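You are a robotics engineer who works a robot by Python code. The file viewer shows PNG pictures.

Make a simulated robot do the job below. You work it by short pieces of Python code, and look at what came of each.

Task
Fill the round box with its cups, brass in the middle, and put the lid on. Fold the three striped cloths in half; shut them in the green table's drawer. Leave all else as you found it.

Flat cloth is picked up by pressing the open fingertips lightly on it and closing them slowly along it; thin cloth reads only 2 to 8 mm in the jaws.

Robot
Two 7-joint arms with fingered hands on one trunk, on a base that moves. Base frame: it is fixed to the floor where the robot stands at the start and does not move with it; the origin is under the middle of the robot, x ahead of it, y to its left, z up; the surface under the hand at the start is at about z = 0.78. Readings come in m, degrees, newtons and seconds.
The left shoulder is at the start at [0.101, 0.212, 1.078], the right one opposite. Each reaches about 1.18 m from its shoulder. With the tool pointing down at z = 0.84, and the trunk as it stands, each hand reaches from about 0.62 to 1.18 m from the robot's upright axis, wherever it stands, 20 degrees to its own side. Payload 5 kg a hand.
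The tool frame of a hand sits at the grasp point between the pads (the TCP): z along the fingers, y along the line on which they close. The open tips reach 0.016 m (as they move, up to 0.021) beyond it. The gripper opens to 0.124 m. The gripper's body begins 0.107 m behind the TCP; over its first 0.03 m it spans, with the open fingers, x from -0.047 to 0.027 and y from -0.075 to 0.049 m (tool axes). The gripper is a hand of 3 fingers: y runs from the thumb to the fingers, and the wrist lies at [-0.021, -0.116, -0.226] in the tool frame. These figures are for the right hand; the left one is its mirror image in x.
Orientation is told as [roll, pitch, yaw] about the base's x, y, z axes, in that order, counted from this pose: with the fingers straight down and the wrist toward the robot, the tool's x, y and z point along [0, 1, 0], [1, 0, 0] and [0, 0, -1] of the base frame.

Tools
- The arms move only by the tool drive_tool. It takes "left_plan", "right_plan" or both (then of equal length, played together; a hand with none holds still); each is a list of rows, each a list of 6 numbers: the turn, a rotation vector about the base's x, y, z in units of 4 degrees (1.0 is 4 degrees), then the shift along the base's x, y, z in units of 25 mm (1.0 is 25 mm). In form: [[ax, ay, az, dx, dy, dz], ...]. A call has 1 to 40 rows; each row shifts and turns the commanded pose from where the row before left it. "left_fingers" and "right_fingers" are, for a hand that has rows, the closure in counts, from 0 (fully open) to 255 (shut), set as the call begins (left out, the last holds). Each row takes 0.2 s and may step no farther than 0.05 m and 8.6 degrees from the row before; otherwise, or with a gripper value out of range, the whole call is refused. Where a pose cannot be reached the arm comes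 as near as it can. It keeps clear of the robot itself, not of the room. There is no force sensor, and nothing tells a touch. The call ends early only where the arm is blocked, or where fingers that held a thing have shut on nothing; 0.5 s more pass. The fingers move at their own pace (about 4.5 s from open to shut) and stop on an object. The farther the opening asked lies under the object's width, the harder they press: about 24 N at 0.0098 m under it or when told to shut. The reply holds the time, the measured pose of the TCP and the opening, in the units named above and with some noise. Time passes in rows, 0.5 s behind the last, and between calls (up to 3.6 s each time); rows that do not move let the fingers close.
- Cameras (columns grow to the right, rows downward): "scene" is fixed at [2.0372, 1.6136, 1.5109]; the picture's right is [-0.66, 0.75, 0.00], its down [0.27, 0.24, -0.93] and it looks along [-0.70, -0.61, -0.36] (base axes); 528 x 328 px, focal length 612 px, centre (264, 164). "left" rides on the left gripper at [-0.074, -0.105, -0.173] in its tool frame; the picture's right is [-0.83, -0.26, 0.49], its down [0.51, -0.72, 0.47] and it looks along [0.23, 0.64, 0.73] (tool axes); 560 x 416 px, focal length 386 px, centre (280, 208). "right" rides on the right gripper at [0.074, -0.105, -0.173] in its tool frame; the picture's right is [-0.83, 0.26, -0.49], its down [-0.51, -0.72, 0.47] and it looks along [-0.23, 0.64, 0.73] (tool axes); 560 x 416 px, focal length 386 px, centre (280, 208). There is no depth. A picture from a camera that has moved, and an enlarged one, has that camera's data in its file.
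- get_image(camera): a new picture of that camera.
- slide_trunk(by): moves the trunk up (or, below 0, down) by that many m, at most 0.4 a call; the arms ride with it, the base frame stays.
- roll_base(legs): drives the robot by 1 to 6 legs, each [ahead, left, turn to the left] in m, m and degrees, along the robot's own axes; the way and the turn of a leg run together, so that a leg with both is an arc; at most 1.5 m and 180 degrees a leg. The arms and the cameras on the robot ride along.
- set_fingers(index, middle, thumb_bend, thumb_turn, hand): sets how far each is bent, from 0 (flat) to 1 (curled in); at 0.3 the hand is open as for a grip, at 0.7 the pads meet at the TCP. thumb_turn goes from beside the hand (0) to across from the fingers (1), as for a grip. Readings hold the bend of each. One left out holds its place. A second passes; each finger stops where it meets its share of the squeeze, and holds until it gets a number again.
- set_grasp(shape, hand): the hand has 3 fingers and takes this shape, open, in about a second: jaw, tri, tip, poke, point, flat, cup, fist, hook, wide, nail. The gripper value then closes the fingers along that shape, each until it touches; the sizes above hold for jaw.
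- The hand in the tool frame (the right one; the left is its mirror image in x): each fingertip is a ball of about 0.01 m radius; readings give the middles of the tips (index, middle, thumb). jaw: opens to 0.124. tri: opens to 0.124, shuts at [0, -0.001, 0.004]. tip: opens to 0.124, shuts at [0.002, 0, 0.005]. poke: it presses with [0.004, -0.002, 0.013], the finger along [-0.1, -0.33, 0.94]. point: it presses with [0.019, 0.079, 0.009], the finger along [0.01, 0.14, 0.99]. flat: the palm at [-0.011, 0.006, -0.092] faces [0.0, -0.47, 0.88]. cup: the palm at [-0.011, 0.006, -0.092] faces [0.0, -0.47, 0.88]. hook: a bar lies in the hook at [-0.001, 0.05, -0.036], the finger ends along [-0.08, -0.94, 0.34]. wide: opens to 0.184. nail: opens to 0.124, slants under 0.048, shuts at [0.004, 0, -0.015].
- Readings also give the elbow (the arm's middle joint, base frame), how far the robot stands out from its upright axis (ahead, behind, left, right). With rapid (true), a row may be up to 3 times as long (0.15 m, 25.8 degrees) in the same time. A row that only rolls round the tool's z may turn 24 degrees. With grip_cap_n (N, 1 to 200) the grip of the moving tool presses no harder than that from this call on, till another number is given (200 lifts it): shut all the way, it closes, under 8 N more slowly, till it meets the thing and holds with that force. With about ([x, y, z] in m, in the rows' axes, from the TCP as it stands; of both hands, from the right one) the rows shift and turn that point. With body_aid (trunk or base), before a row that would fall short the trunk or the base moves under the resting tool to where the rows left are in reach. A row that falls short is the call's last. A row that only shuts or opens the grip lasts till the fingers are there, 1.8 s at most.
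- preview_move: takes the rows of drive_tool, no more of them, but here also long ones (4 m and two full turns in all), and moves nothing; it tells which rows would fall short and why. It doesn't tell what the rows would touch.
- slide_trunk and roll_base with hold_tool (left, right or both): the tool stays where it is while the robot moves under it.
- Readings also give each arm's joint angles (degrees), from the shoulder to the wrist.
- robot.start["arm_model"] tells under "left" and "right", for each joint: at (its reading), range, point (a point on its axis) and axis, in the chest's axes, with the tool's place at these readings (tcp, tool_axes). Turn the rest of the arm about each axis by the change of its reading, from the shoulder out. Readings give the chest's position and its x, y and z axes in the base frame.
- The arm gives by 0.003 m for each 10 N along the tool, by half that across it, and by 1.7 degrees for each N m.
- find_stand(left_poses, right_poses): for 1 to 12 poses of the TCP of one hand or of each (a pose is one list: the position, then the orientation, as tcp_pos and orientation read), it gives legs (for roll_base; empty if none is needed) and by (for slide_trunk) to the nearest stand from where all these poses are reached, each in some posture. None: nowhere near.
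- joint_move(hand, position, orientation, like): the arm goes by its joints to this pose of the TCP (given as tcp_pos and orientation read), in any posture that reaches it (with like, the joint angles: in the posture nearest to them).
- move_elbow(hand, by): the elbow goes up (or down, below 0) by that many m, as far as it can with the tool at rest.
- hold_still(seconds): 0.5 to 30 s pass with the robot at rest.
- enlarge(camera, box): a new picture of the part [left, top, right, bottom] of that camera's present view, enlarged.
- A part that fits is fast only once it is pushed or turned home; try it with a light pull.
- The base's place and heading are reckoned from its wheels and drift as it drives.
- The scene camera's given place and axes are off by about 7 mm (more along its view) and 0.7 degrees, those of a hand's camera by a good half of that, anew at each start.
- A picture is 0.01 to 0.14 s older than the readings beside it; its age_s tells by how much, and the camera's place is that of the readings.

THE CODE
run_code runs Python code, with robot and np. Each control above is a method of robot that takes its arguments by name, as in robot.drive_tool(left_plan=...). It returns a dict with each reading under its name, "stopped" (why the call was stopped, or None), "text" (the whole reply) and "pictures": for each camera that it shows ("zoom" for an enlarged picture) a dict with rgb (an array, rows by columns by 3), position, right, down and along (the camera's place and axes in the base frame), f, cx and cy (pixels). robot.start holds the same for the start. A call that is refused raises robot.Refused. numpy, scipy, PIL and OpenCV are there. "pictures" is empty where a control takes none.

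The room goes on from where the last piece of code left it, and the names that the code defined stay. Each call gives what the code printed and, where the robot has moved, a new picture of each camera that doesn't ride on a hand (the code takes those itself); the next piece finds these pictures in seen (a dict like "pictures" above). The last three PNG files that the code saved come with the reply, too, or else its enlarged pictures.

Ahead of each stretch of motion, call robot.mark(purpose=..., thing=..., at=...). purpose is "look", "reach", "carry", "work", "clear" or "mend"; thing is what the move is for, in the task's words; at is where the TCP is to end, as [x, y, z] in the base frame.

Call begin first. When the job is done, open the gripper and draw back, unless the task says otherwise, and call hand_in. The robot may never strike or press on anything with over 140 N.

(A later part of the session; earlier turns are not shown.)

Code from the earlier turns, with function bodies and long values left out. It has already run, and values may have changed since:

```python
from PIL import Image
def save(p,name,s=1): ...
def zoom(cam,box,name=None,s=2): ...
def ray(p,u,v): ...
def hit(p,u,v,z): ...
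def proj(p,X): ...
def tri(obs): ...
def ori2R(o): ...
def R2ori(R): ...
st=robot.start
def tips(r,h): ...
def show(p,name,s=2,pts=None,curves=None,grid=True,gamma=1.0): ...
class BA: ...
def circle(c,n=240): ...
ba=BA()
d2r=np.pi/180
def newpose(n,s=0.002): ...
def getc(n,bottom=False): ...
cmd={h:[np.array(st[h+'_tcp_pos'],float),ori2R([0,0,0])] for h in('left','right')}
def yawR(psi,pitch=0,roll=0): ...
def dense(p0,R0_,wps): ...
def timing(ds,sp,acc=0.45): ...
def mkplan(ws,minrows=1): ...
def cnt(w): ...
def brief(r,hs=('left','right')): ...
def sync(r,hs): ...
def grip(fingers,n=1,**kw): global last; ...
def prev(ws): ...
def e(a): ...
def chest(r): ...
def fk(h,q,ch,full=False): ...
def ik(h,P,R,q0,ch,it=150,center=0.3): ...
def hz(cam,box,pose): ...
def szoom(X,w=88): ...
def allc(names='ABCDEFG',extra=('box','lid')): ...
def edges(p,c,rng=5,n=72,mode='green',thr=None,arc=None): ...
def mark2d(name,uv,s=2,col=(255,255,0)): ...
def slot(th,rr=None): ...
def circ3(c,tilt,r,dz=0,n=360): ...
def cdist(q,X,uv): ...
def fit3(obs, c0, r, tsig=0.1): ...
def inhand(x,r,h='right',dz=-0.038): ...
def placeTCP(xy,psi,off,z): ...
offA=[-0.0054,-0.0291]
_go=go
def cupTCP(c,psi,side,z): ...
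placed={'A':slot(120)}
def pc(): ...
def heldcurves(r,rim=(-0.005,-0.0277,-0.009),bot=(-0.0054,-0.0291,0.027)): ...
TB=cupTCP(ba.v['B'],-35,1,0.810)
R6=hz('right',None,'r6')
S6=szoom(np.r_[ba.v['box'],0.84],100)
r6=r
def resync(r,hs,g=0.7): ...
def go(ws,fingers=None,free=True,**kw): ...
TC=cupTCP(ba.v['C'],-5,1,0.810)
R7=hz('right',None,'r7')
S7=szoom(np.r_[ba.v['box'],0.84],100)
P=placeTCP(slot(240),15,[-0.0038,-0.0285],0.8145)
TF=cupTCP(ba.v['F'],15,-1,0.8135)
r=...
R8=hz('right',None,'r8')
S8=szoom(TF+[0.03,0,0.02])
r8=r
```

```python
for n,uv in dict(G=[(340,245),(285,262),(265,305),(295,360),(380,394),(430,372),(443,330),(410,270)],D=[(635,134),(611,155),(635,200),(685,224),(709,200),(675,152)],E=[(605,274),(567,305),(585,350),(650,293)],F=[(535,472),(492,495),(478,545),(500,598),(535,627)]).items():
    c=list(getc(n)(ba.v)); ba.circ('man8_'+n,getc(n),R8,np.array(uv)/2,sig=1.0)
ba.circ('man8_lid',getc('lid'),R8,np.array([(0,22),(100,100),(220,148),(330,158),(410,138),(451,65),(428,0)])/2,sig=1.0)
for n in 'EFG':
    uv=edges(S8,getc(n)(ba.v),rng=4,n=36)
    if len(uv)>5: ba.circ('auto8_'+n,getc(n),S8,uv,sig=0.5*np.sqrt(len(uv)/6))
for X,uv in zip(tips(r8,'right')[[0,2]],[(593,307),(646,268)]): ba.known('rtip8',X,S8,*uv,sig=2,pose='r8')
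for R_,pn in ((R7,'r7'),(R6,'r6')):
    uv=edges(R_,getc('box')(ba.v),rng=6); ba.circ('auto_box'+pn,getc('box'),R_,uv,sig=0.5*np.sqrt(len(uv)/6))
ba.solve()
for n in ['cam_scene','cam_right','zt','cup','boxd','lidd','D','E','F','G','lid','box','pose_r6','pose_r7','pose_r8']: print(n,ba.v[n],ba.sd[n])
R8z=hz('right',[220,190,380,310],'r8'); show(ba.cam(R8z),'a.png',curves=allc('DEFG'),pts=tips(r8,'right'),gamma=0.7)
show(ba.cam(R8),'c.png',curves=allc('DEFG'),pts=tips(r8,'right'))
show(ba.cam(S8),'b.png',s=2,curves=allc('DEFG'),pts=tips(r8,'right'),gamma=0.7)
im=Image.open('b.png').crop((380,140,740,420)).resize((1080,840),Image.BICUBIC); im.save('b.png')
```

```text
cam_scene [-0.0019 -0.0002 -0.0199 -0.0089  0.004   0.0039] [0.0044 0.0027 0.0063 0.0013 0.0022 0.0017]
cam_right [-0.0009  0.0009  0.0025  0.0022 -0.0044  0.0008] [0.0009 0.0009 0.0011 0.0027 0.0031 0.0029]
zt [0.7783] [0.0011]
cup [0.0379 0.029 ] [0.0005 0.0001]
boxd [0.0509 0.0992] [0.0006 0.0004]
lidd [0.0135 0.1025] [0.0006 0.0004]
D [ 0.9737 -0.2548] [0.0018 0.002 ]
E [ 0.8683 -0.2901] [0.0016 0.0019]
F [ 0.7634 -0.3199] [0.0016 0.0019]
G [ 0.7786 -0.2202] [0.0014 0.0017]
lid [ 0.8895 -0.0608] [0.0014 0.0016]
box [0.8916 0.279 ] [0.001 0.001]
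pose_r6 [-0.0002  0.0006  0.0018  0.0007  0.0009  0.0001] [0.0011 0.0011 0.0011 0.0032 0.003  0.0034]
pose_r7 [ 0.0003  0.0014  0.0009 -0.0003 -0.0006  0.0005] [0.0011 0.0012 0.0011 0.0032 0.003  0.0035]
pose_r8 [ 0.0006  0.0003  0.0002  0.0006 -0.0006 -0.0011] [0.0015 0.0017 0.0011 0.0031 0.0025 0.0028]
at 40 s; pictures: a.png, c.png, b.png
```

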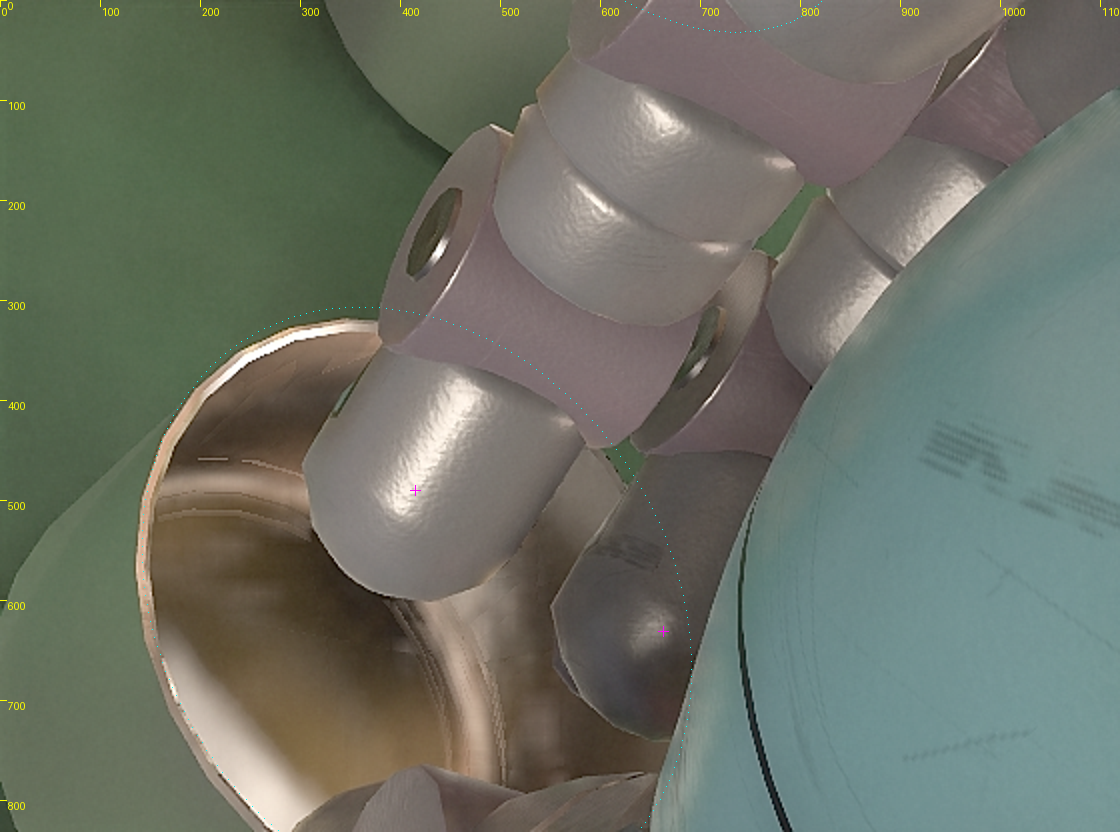

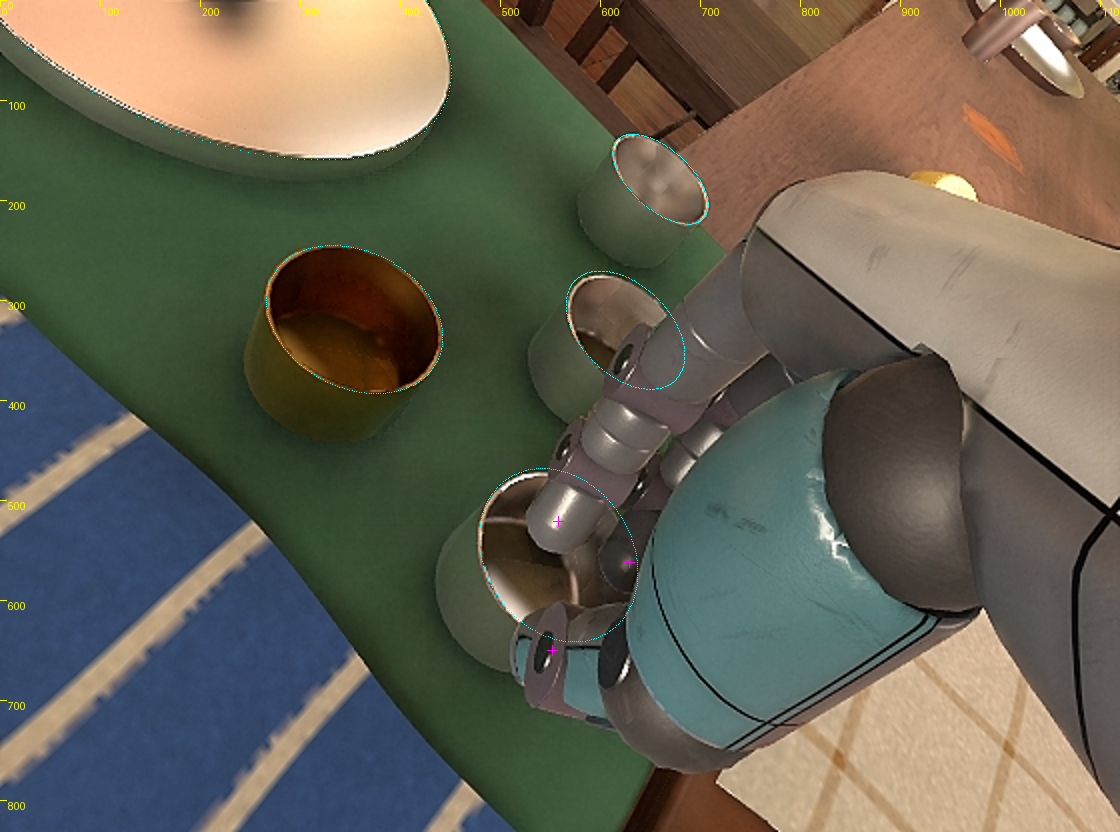

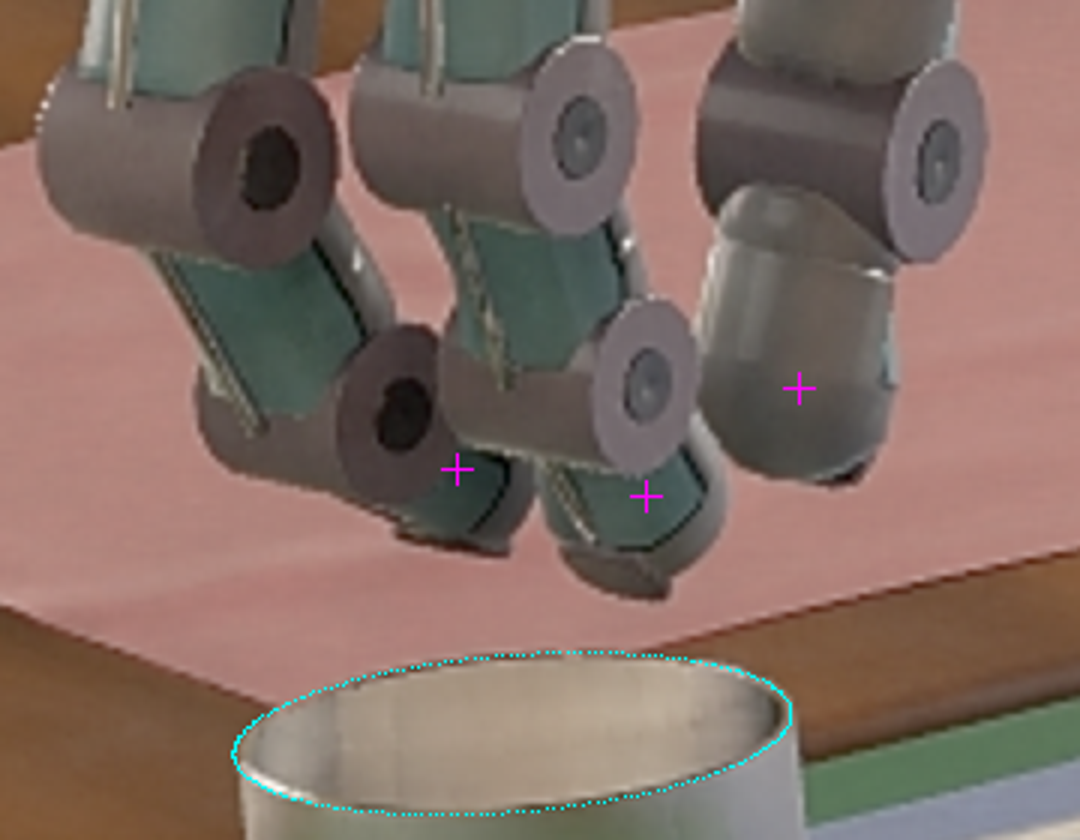

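```python
Rt=ori2R(r8['right_orientation']); pt_=np.array(r8['right_tcp_pos'])
qa,qb=ba.cam(R8z),ba.cam(S8)
def cb(u,v): return (380+u/3)/2,(140+v/3)/2
for n,a,b in [('index DIP',(434,235),(646,385)),('middle DIP',(700,350),(404,414)),('index tip',(418,490),(636,500)),('middle tip',(655,632),(450,472)),('middle PIP',(968,62),(270,167))]:
    X,er=tri([(qa,a[0]/2,a[1]/2),(qb,*cb(*b))]); print(n,Rt.T@(X-pt_),np.round(er[0]*1000,1))
print(r8['right_fingertips'])
x=fit3([(R8z,[(375,319),(290,327),(205,377),(155,460),(136,570),(155,670),(200,765),(260,830),(600,452),(627,490)],0,1.5),
        (S8,[np.array(cb(*k))*2 for k in [(234,752),(320,806),(450,816),(650,795),(792,714),(720,667),(570,653),(370,676)]],0,0.7)],np.r_[ba.v['F'],0.8165],0.029,tsig=1e-3)
print(x)
```

```text
index DIP [ 0.0199  0.0281 -0.0124] 0.2
middle DIP [-0.0071  0.0356 -0.0079] 0.1
index tip [0.0082 0.0179 0.0046] 0.3
middle tip [-0.0166  0.0178  0.0049] 0.7
middle PIP [-0.0088  0.0501 -0.0385] 0.0
[[0.0088, 0.0172, 0.0042], [-0.0164, 0.0174, 0.0043], [0.0, -0.0191, 0.0027]]
rms 0.68
[ 0.7623 -0.3202  0.8157 -0.      0.0001]
at 40 s; pictures: none, as the robot has not moved
```

```python
def cupTCPin(c,psi,z): return np.r_[np.array(c[:2])-0.0255*e(psi)+0.0048*e(psi+90),z]
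TF=cupTCPin([0.762,-0.3204],15,0.813)
r=go({'right':[(TF+[0,0,0.018],None,0.005,0.06),(TF,None,0,0.035)]},{'right':cnt(0.0135)},free=False)
r=grip({'right':255})
R9=hz('right',[140,170,420,378],'r8'); show(ba.cam(R9),'a.png',curves=allc('EFG'),pts=tips(r,'right'))
S9=szoom(TF+[0.03,0,0.0]); show(ba.cam(S9),'b.png',curves=allc('DEFG'),pts=tips(r,'right'),gamma=0.75)
```

```text
right pos [0.7357, -0.3219, 0.8131] ori [0.0, -0.1, 15.0] open 0.0144 err [-0.4  0.5  0.1] q [118.1, 71.2, -85.9, 115.2, -114.6, 56.0, -144.3]
t 41.4 stopped None
right pos [0.7357, -0.3219, 0.8129] ori [0.0, -0.2, 15.0] open 0.0064 err [-0.4  0.5 -0.1] q [118.1, 71.2, -85.9, 115.2, -114.6, 56.0, -144.3]
t 42.6 stopped None
 tips [[0.0078, 0.0091, 0.0038], [-0.0155, 0.01, 0.0038], [-0.0007, -0.0123, 0.0023]]
at 43 s; pictures: scene, a.png, b.png
```

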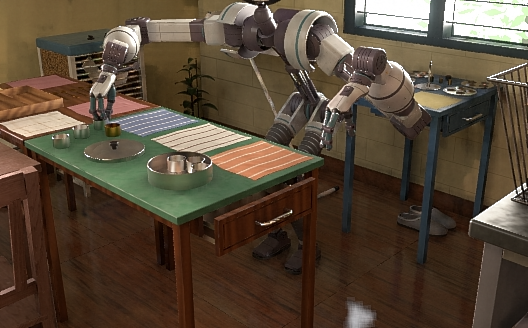

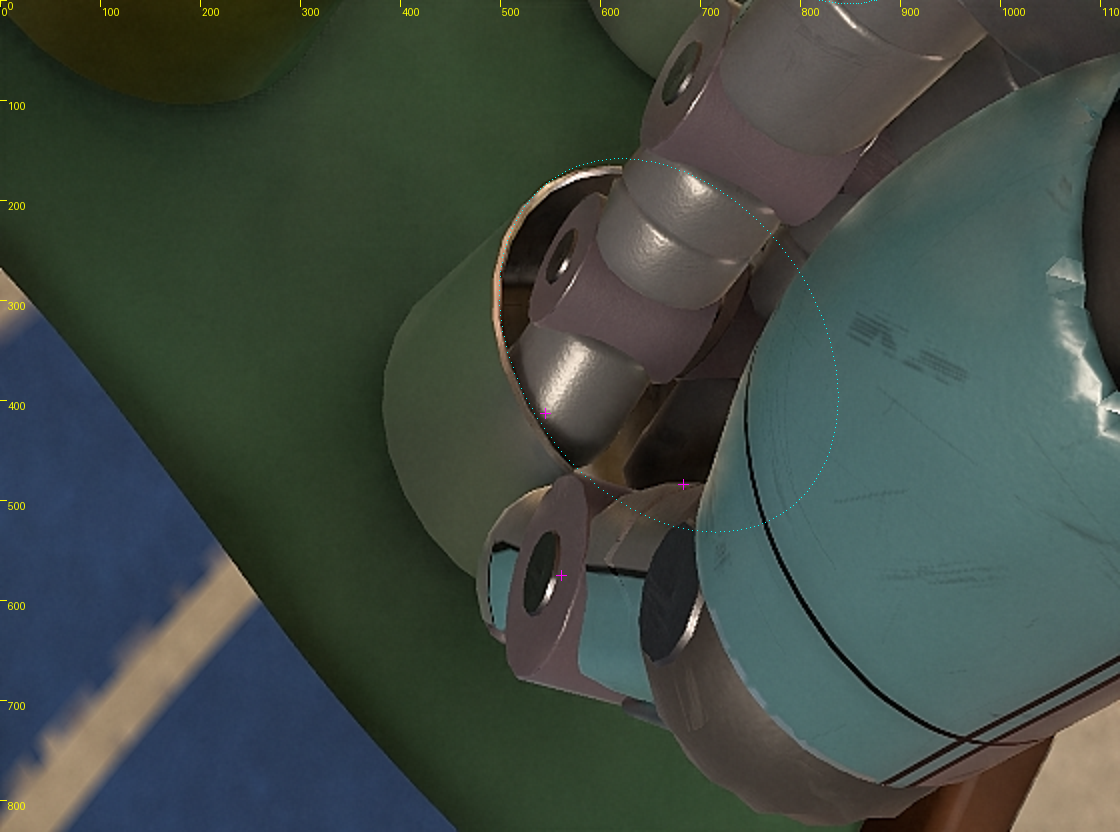

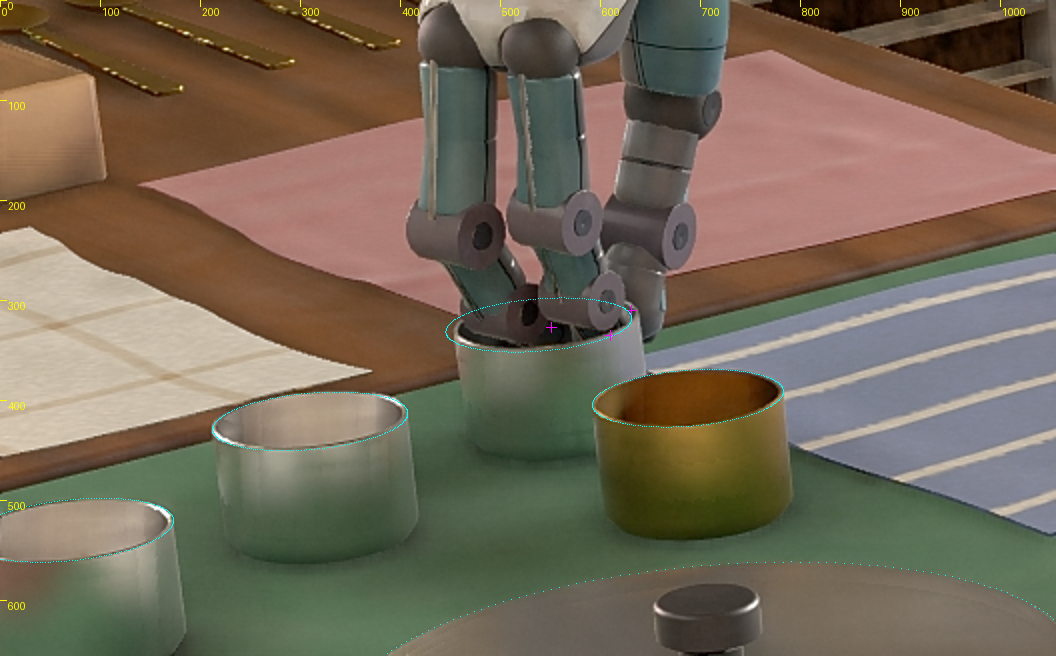

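```python
offF=[-0.003,0.024]
P=placeTCP(slot(60),47,offF,0.817)
robot.mark(purpose='carry',thing='steel cup',at=P.tolist())
r=go({'right':[(np.r_[TF[:2],0.895],None,0.035,0.12),(np.r_[P[:2],0.892],yawR(47),0.015,0.24),(np.r_[P[:2],0.876],None,0,0.08)]})
hc=lambda r:heldcurves(r,(-0.003,0.024,-0.003),(-0.003,0.024,0.033))
newpose('r10');R10=hz('right',None,'r10'); show(ba.cam(R10),'a.png',curves=allc('')+pc()+hc(r))
R10z=hz('right',[140,170,420,378],'r10'); show(ba.cam(R10z),'c.png',curves=hc(r),gamma=0.8)
S10=szoom(np.r_[ba.v['box'],0.84],100); show(ba.cam(S10),'b.png',curves=allc('')+pc()+hc(r),gamma=0.75)
r10=r; print(r['right_fingertips'])
```

```text
right pos [0.9053, 0.3198, 0.8759] ori [-0.1, -0.1, 47.2] open 0.005 err [ 0.1  0.4 -0.1] q [126.2, -5.4, -86.6, 52.0, -99.6, 56.2, -167.9]
t 47.1 stopped None
[[0.0078, 0.0091, 0.0038], [-0.0147, 0.0102, 0.0038], [-0.0007, -0.0123, 0.0023]]
at 47 s; pictures: scene, a.png, c.png, b.png
```

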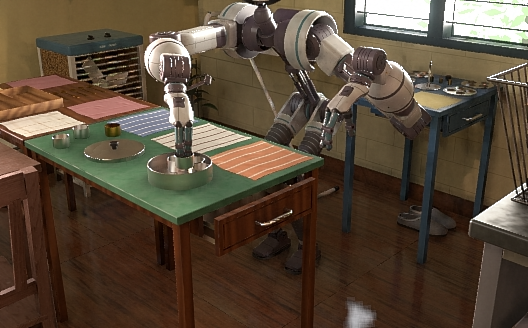

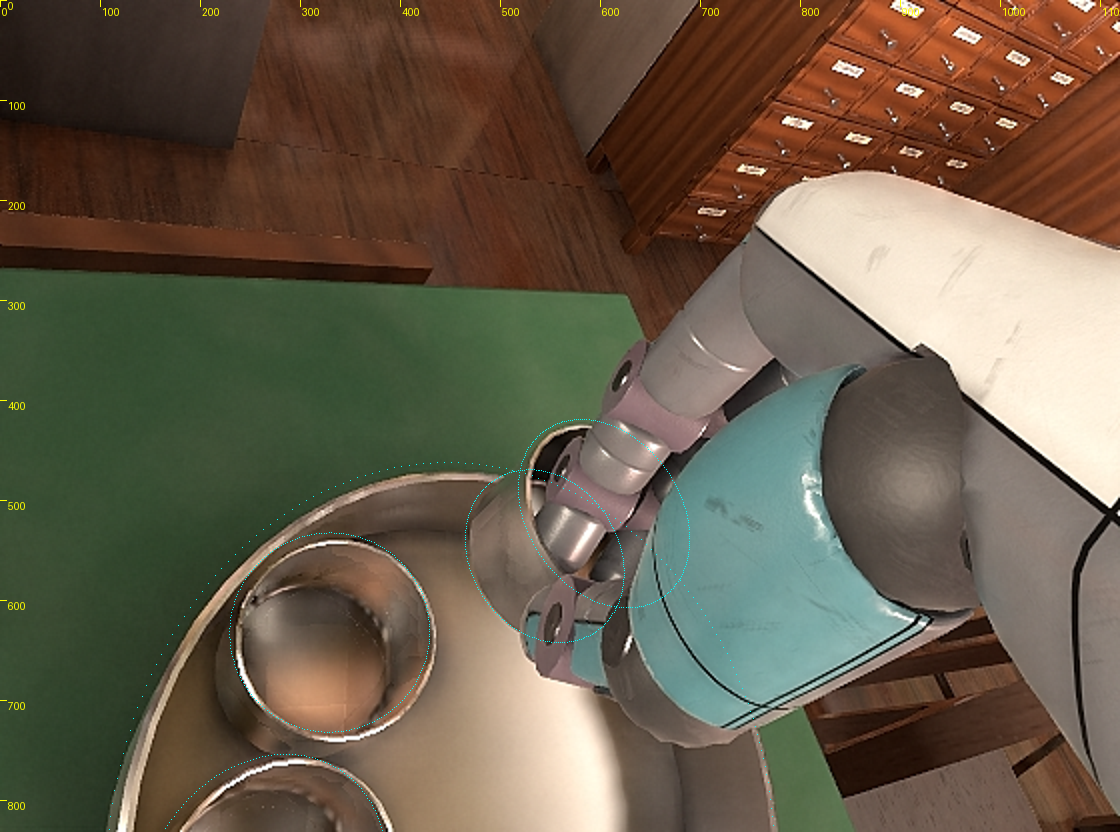

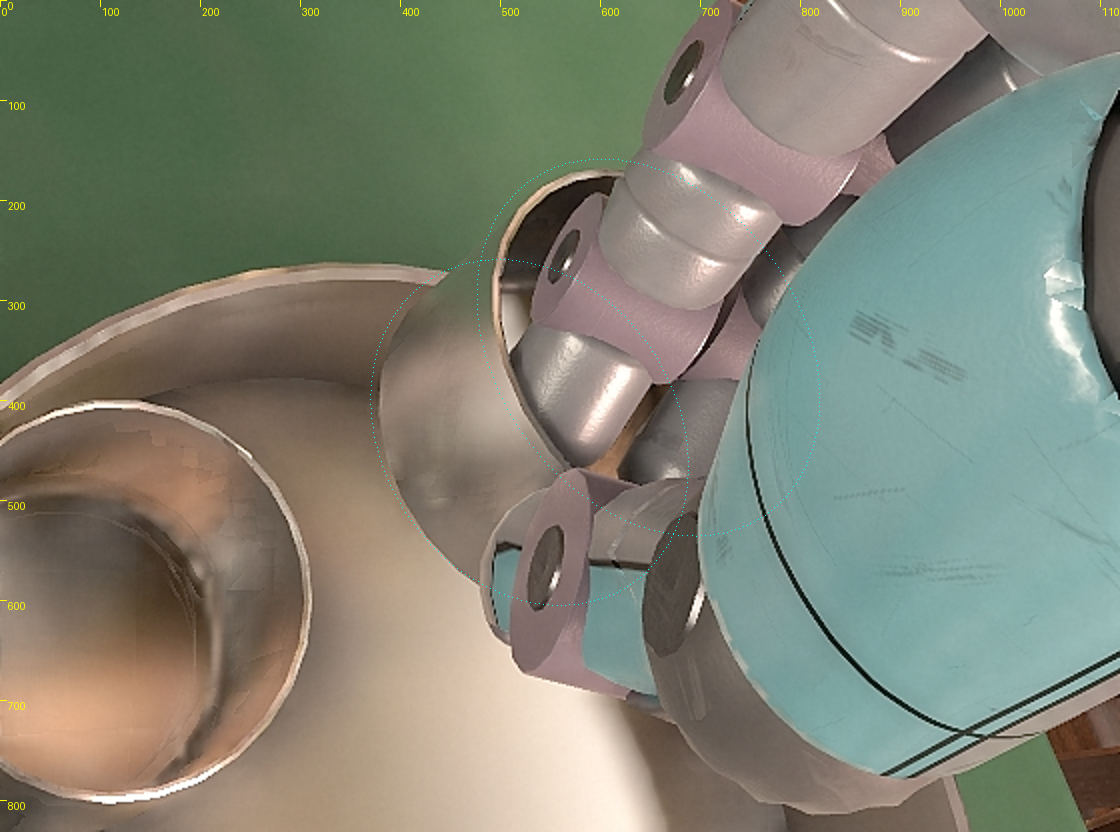

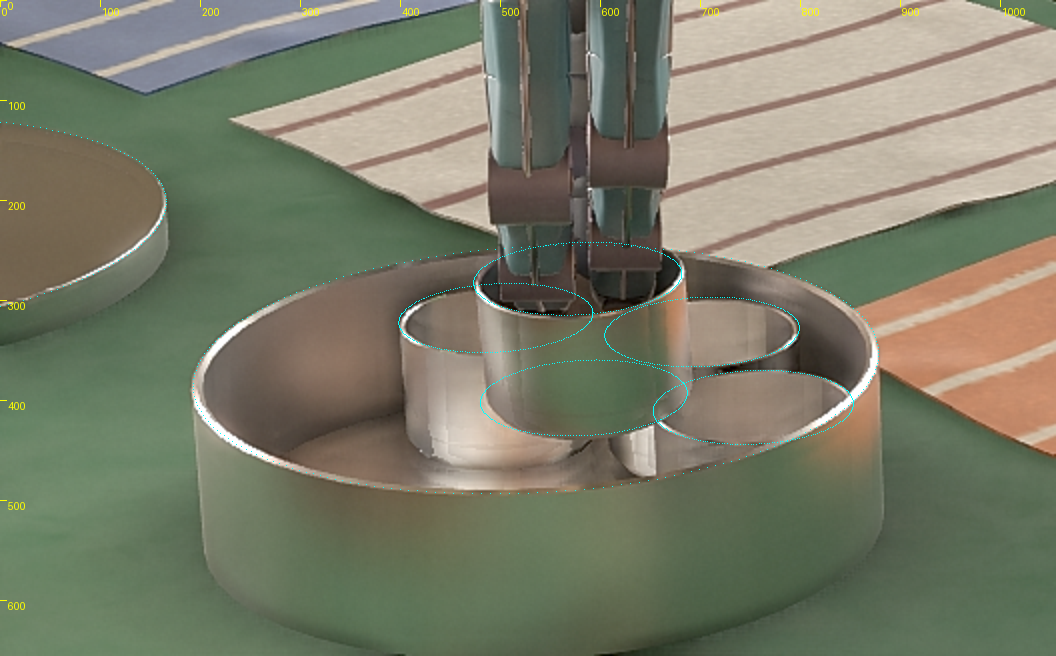

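```python
uv=edges(R10,getc('box')(ba.v),rng=8); print(len(uv)); ba.circ('auto_box10',getc('box'),R10,uv,sig=0.5*np.sqrt(len(uv)/6))
ba.add('pz',[0.0405],[0.002])
def getp(n): return lambda v:(v['p'+n][0],v['p'+n][1],v['zt'][0]+v['pz'][0],v['cup'][1])
for n in 'ABC': ba.add('p'+n,placed[n],[0.005]*2)
ba.circ('pA10',getp('A'),R10z,np.array([(0,434),(110,400),(215,425),(285,495),(312,595),(285,705),(210,778),(110,804),(10,780)])/2,sig=1.5)
ba.circ('pB10',getp('B'),R10,np.array([(180,826),(230,775),(295,758),(360,782),(390,828)])/2,sig=1)
ba.circ('pA7',getp('A'),R7,np.array([(185,382),(100,412),(73,470),(110,540),(190,566),(265,540),(293,475),(260,408)])/2,sig=1)
ba.circ('pB7',getp('B'),R7,np.array([(260,576),(165,615),(130,705),(160,778),(232,803),(325,770),(364,685),(335,603)])/2,sig=1)
ba.circ('pA6',getp('A'),R6,np.array([(298,497),(225,527),(197,595),(230,670),(300,695),(378,662),(406,595),(372,525)])/2,sig=1)
ba.circ('pAs',getp('A'),S7,np.array([(654,412),(700,381),(760,370),(820,378),(720,443)])/2,sig=0.7)
ba.circ('pBs',getp('B'),S7,np.array([(605,337),(650,308),(705,299),(770,307),(799,328),(700,368)])/2,sig=0.7)
ba.circ('pCs',getp('C'),S10,np.array([(400,325),(425,304),(470,293),(450,351)])/2,sig=0.7)
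ba.solve()
for n in ['cam_right','zt','pz','box','pA','pB','pC','pose_r10']: print(n,ba.v[n],ba.sd[n])
for n in 'ABC':
    d=ba.v['p'+n]-ba.v['box']; print(n,np.hypot(*d),np.arctan2(d[1],d[0])/d2r)
x=fit3([(R10z,[(610,170),(550,184),(510,222),(492,290),(502,360),(530,420),(570,468)],0,1),
        (R10z,[(385,365),(380,420),(400,495),(440,552),(475,578)],-0.036,1.5),
        (S10,[(476,288),(510,310),(570,317),(650,305),(686,272)],0,0.7),(S10,[(510,427),(580,437),(650,426)],-0.037,1)],np.r_[slot(60),0.88],0.029)
print(x[:3],x[3:]/d2r); b=inhand(x,r10); print(slot(60))
```

```text
24
cam_right [-0.0013  0.0011  0.0028  0.0029 -0.0028 -0.0007] [0.0008 0.0009 0.001  0.0026 0.0029 0.0027]
zt [0.7786] [0.0011]
pz [0.0423] [0.0006]
box [0.8915 0.2784] [0.0009 0.0009]
pA [0.8602 0.3358] [0.0009 0.001 ]
pB [0.829  0.2809] [0.0009 0.0009]
pC [0.8618 0.227 ] [0.0012 0.0012]
pose_r10 [-0.0005  0.0032  0.0002 -0.0006  0.0001 -0.0003] [0.0011 0.0012 0.001  0.0032 0.0031 0.003 ]
A 0.0653091352259488 118.58235743756055
B 0.06255749904747918 177.67405021973394
C 0.05937364857106784 -119.94974874854346
rms 0.81
[0.9243 0.3368 0.8802] [-2.0724  1.598 ]
rim in tool [-0.0024  0.0254 -0.0043] bottom in tool [-0.0025  0.0236  0.0337] bottom [0.9232 0.3354 0.8423] axis in tool [-0.0024 -0.0472  0.9989]
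[0.9237 0.3343]
at 47 s; pictures: none, as the robot has not moved
```

```python
P=np.r_[np.array(r10['right_tcp_pos'][:2])+(slot(60)-b[:2]),0.8172]
r=go({'right':[(np.r_[P[:2],0.865],None,0.005,0.06),(np.r_[P[:2],0.828],None,0.005,0.07),(P,None,0,0.03)]})
robot.mark(purpose='clear',thing='steel cup',at=[P[0],P[1],0.87])
r=grip({'right':cnt(0.0135)}); placed['F']=slot(60)
for n in 'ABC': placed[n]=ba.v['p'+n]
TE=cupTCPin(ba.v['E']+[-0.0008,-0.0005],-10,0.813)
robot.mark(purpose='reach',thing='steel cup',at=TE.tolist())
r=go({'right':[(np.r_[P[:2],0.89],None,0.03,0.10),(np.r_[TE[:2],0.885],yawR(-10),0.03,0.24),(TE+[0,0,0.028],None,0,0.08)]})
newpose('r11');R11=hz('right',None,'r11'); show(ba.cam(R11),'a.png',curves=allc('DEG'),pts=tips(r,'right'))
S11=szoom(TE+[0.03,0,0.02]); show(ba.cam(S11),'b.png',curves=allc('DEG'),pts=tips(r,'right'),gamma=0.75)
S11b=szoom(np.r_[ba.v['box'],0.82],88); show(ba.cam(S11b),'c.png',curves=allc('')+pc(),gamma=0.75)
r11=r
```

```text
right pos [0.9054, 0.3191, 0.8181] ori [-0.1, -0.2, 47.2] open 0.0054 err [-0.4  0.5  0.9] q [122.6, -5.3, -88.5, 51.9, -101.7, 52.7, -167.4]
t 48.6 stopped None
right pos [0.9052, 0.319, 0.818] ori [-0.1, -0.2, 47.2] open 0.0146 err [-0.3  0.   0.2] q [122.6, -5.2, -88.5, 52.0, -101.8, 52.7, -167.4]
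t 49.9 stopped None
 tips [[0.0085, 0.0147, 0.0045], [-0.0144, 0.0152, 0.0041], [-0.0009, -0.0161, 0.0034]]
right pos [0.8431, -0.2824, 0.8402] ori [0.1, -0.2, -10.0] open 0.012 err [-0.1 -0.6 -0.8] q [127.9, 55.4, -94.1, 103.1, -122.9, 68.6, -115.1]
t 54.3 stopped None
at 54 s; pictures: scene, a.png, b.png, c.png
```

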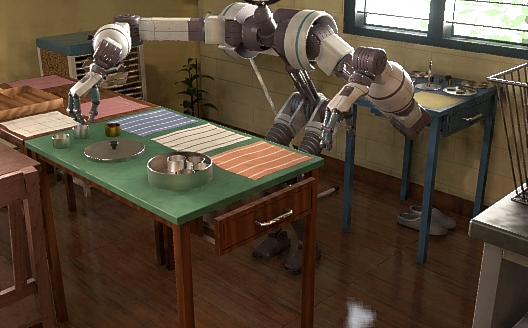

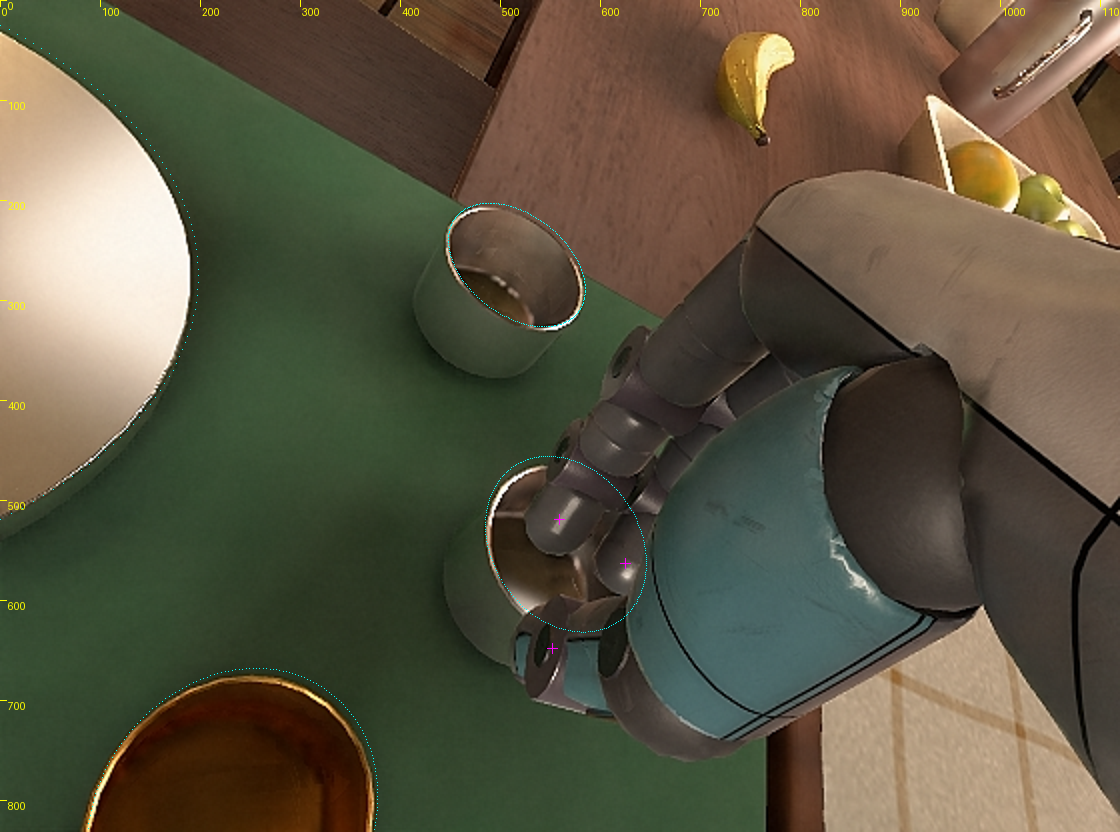

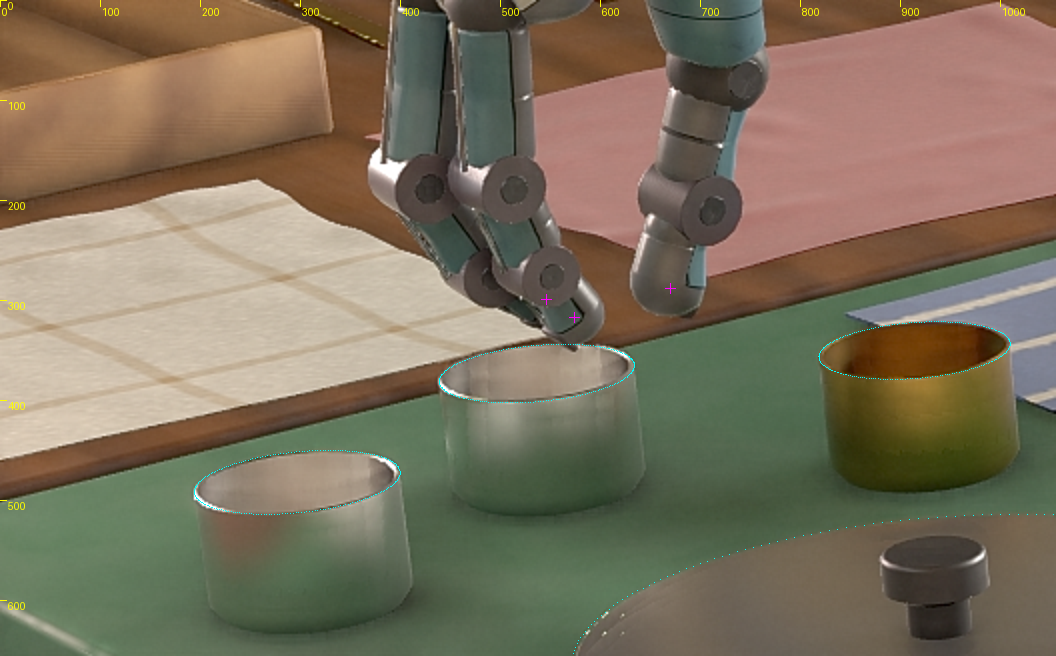

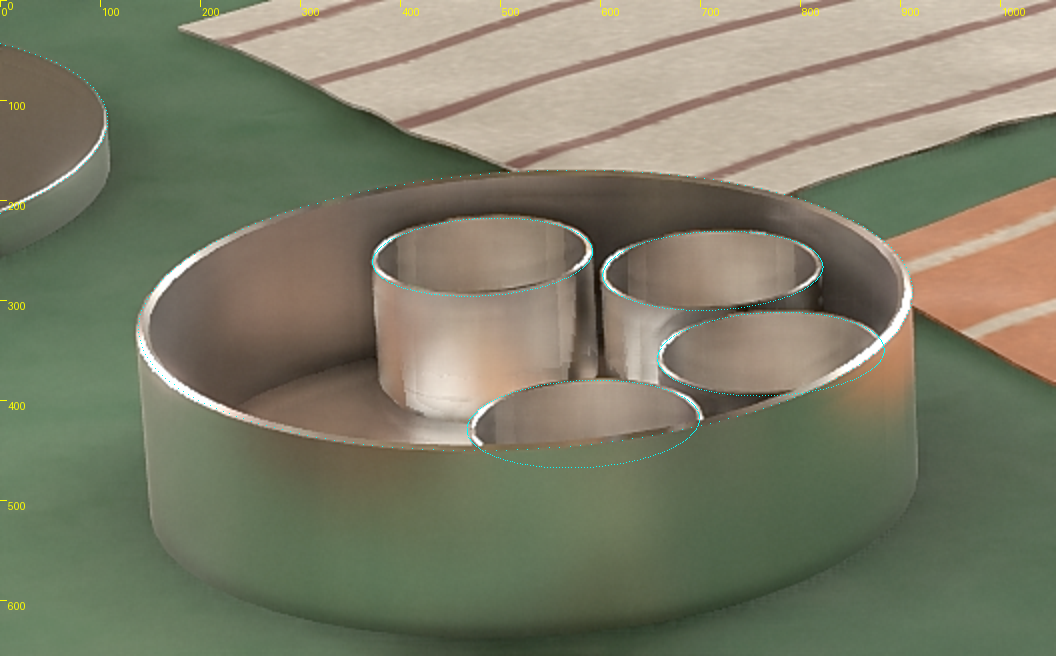

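```python
for n,uv in dict(G=[(250,675),(165,700),(105,775),(85,828),(320,700),(365,755),(374,810)],D=[(487,207),(447,243),(475,300),(548,331),(585,292),(550,232)],E=[(546,465),(500,483),(486,530),(500,580),(525,612)],lid=[(0,35),(100,100),(165,180),(191,275),(170,370),(100,455),(0,517)]).items():
    ba.circ('man11_'+n,getc(n),R11,np.array(uv)/2,sig=1.0)
for X,uv in zip(tips(r11,'right')[[0,2]],[(573,313),(667,283)]): ba.known('rtip11',X,S11,*uv,sig=2,pose='r11')
ba.circ('pCs2',getp('C'),S11b,np.array([(373,262),(420,226),(500,215),(560,223),(593,250),(540,286),(470,296),(400,287)])/2,sig=0.7)
ba.add('pF',placed['F'],[0.005]*2)
ba.circ('pFs2',getp('F'),S11b,np.array([(470,430),(520,389),(600,379),(670,389),(703,415)])/2,sig=0.7)
ba.solve()
for n in ['cam_right','zt','D','E','G','lid','box','pC','pF','pose_r11']: print(n,ba.v[n],ba.sd[n])
pe=ba.v['pose_r11']
TE=cupTCPin(ba.v['E']-pe[:2],-10,ba.v['zt'][0]+ba.v['cup'][0]-0.007+0.0044-pe[2]); print(TE)
r=go({'right':[(TE+[0,0,0.018],None,0.005,0.06),(TE,None,0,0.035)]},free=False)
r=grip({'right':255})
for n in 'ABCF': placed[n]=ba.v['p'+n]
offF=[-0.0035,0.0235]
P=placeTCP(slot(302,0.0655),-33,offF,0.817)
robot.mark(purpose='carry',thing='steel cup',at=P.tolist())
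r=go({'right':[(np.r_[TE[:2],0.895],None,0.035,0.12),(np.r_[P[:2],0.892],yawR(-33),0.015,0.24),(np.r_[P[:2],0.874],None,0,0.08)]})
newpose('r12');R12=hz('right',None,'r12'); show(ba.cam(R12),'a.png',curves=allc('')+pc()+hc(r))
R12z=hz('right',[140,170,420,378],'r12'); show(ba.cam(R12z),'c.png',curves=hc(r),gamma=0.8)
S12=szoom(np.r_[ba.v['box'],0.84],100); show(ba.cam(S12),'b.png',curves=allc('')+pc()+hc(r),gamma=0.75)
r12=r; print(r['right_fingertips'])
```

```text
cam_right [-0.0012  0.0012  0.0032  0.0034 -0.0033  0.0006] [0.0008 0.0008 0.0008 0.0024 0.0027 0.0025]
zt [0.7783] [0.001]
D [ 0.9737 -0.2554] [0.0014 0.0015]
E [ 0.8678 -0.291 ] [0.0013 0.0015]
G [ 0.7783 -0.2205] [0.0012 0.0014]
lid [ 0.8893 -0.0608] [0.0011 0.0012]
box [0.8915 0.2783] [0.0009 0.0009]
pC [0.8618 0.2269] [0.0009 0.001 ]
pF [0.9233 0.3348] [0.001  0.0011]
pose_r11 [ 0.0007 -0.0003  0.0007  0.0015 -0.0014 -0.0002] [0.0012 0.0013 0.001  0.003  0.0027 0.0026]
[ 0.8429 -0.2816  0.8127]
right pos [0.8431, -0.2812, 0.8129] ori [0.1, -0.2, -10.0] open 0.012 err [0.2 0.4 0.2] q [126.9, 55.1, -96.0, 102.9, -124.8, 66.5, -113.4]
t 55.5 stopped None
right pos [0.8431, -0.281, 0.8131] ori [0.1, -0.2, -9.9] open 0.0036 err [0.2 0.6 0.4] q [126.9, 55.1, -96.0, 102.9, -124.8, 66.5, -113.4]
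t 56.7 stopped None
 tips [[0.0088, 0.0102, 0.0051], [-0.0147, 0.0116, 0.005], [-0.0005, -0.0121, 0.0027]]
right pos [0.9079, 0.239, 0.8732] ori [0.1, 0.2, -32.7] open 0.0036 err [-0.6  0.5 -0.8] q [130.0, -10.1, -94.2, 52.6, -121.0, 91.8, -84.7]
t 60.6 stopped None
[[0.0086, 0.0084, 0.0049], [-0.0159, 0.0122, 0.0053], [-0.0005, -0.0121, 0.0027]]
at 61 s; pictures: scene, a.png, c.png, b.png
```

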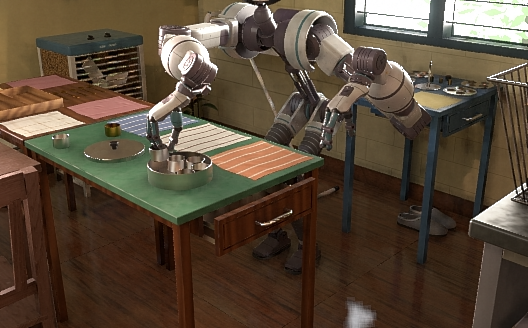

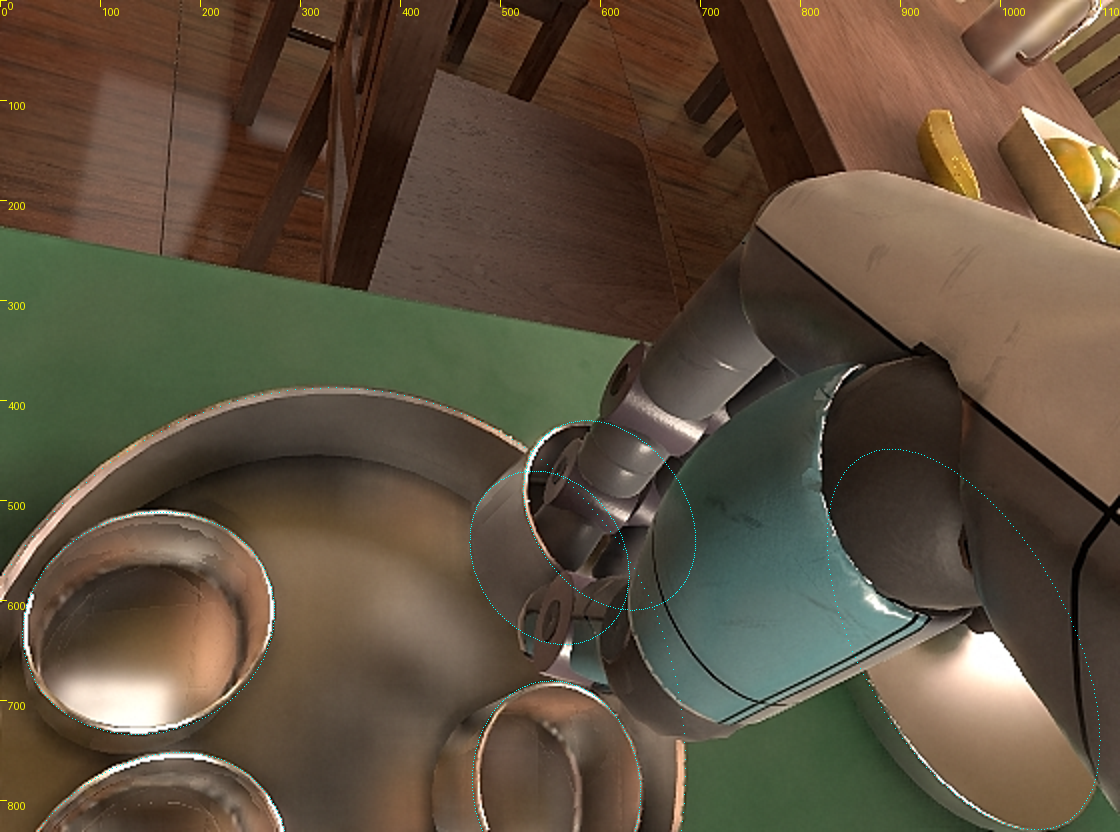

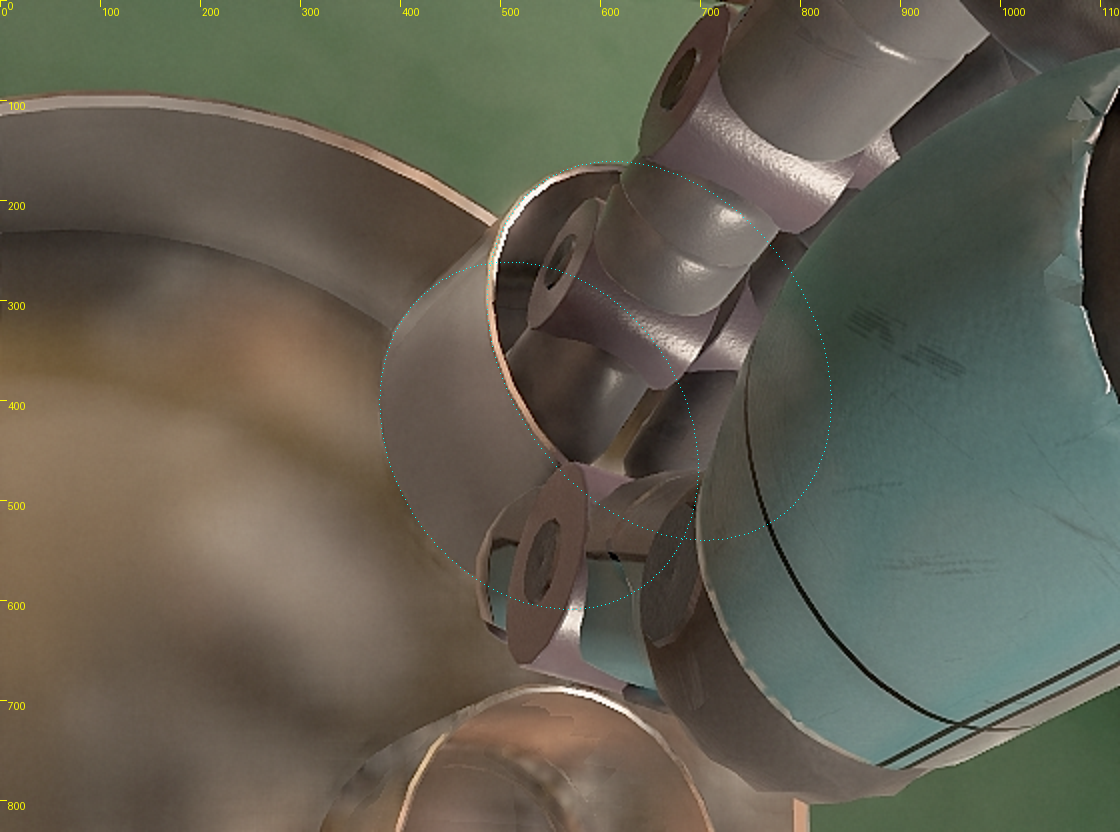

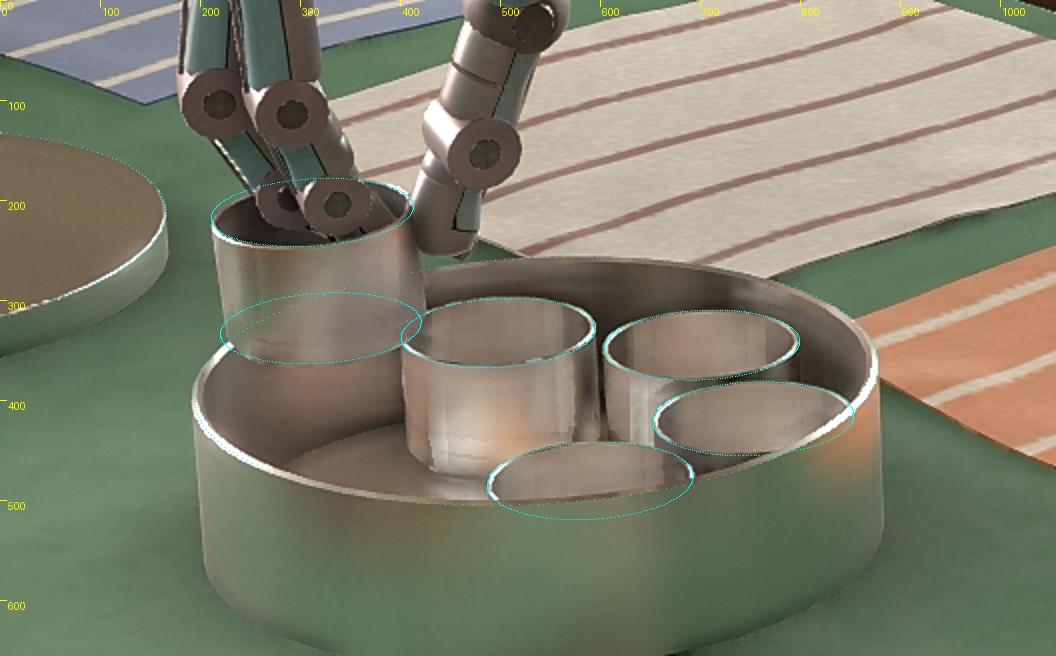

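```python
offF=[-0.003,0.0238]
P=placeTCP(slot(301,0.0645),-40,offF,0.817)
r=go({'right':[(np.r_[P[:2],0.864],yawR(-40),0.005,0.06),(np.r_[P[:2],0.828],None,0.005,0.07),(P,None,0,0.03)]})
robot.mark(purpose='clear',thing='steel cup',at=[P[0],P[1],0.87])
r=grip({'right':cnt(0.0135)}); placed['E']=slot(301,0.0645)
TD=cupTCPin(ba.v['D']-pe[:2],-5,0.8127)
robot.mark(purpose='reach',thing='steel cup',at=TD.tolist())
r=go({'right':[(np.r_[P[:2],0.885],None,0.03,0.10),(np.r_[TD[:2],0.88],yawR(-5),0.03,0.24),(TD+[0,0,0.028],None,0,0.08)]})
newpose('r13');R13=hz('right',None,'r13'); ba.v['pose_r13']=pe.copy(); show(ba.cam(R13),'a.png',curves=allc('DG'),pts=tips(r,'right')+pe[:3])
S13=szoom(TD+[0.03,0,0.02]); show(ba.cam(S13),'b.png',curves=allc('DG'),pts=tips(r,'right')+pe[:3],gamma=0.75)
S13b=szoom(np.r_[ba.v['box'],0.82],88); show(ba.cam(S13b),'c.png',curves=allc('')+pc(),gamma=0.75)
r13=r
```

```text
right pos [0.9088, 0.2405, 0.8179] ori [0.1, -0.1, -40.0] open 0.0036 err [ 0.3 -0.2  0.9] q [126.3, -13.3, -96.5, 47.2, -122.1, 92.3, -78.8]
t 62.7 stopped None
right pos [0.9085, 0.2407, 0.8168] ori [0.1, -0.1, -40.0] open 0.0162 err [-0.2  0.2 -0.8] q [126.2, -13.3, -96.5, 47.2, -122.1, 92.3, -78.7]
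t 64.2 stopped None
 tips [[0.0082, 0.0151, 0.0056], [-0.0158, 0.0181, 0.004], [-0.0006, -0.0172, 0.0033]]
right pos [0.9476, -0.2484, 0.8399] ori [-0.2, -0.3, -5.1] open 0.0152 err [-0.4 -0.3 -0.8] q [126.8, 43.8, -92.8, 84.2, -118.6, 62.8, -126.9]
t 68.2 stopped None
at 68 s; pictures: scene, a.png, b.png, c.png
```

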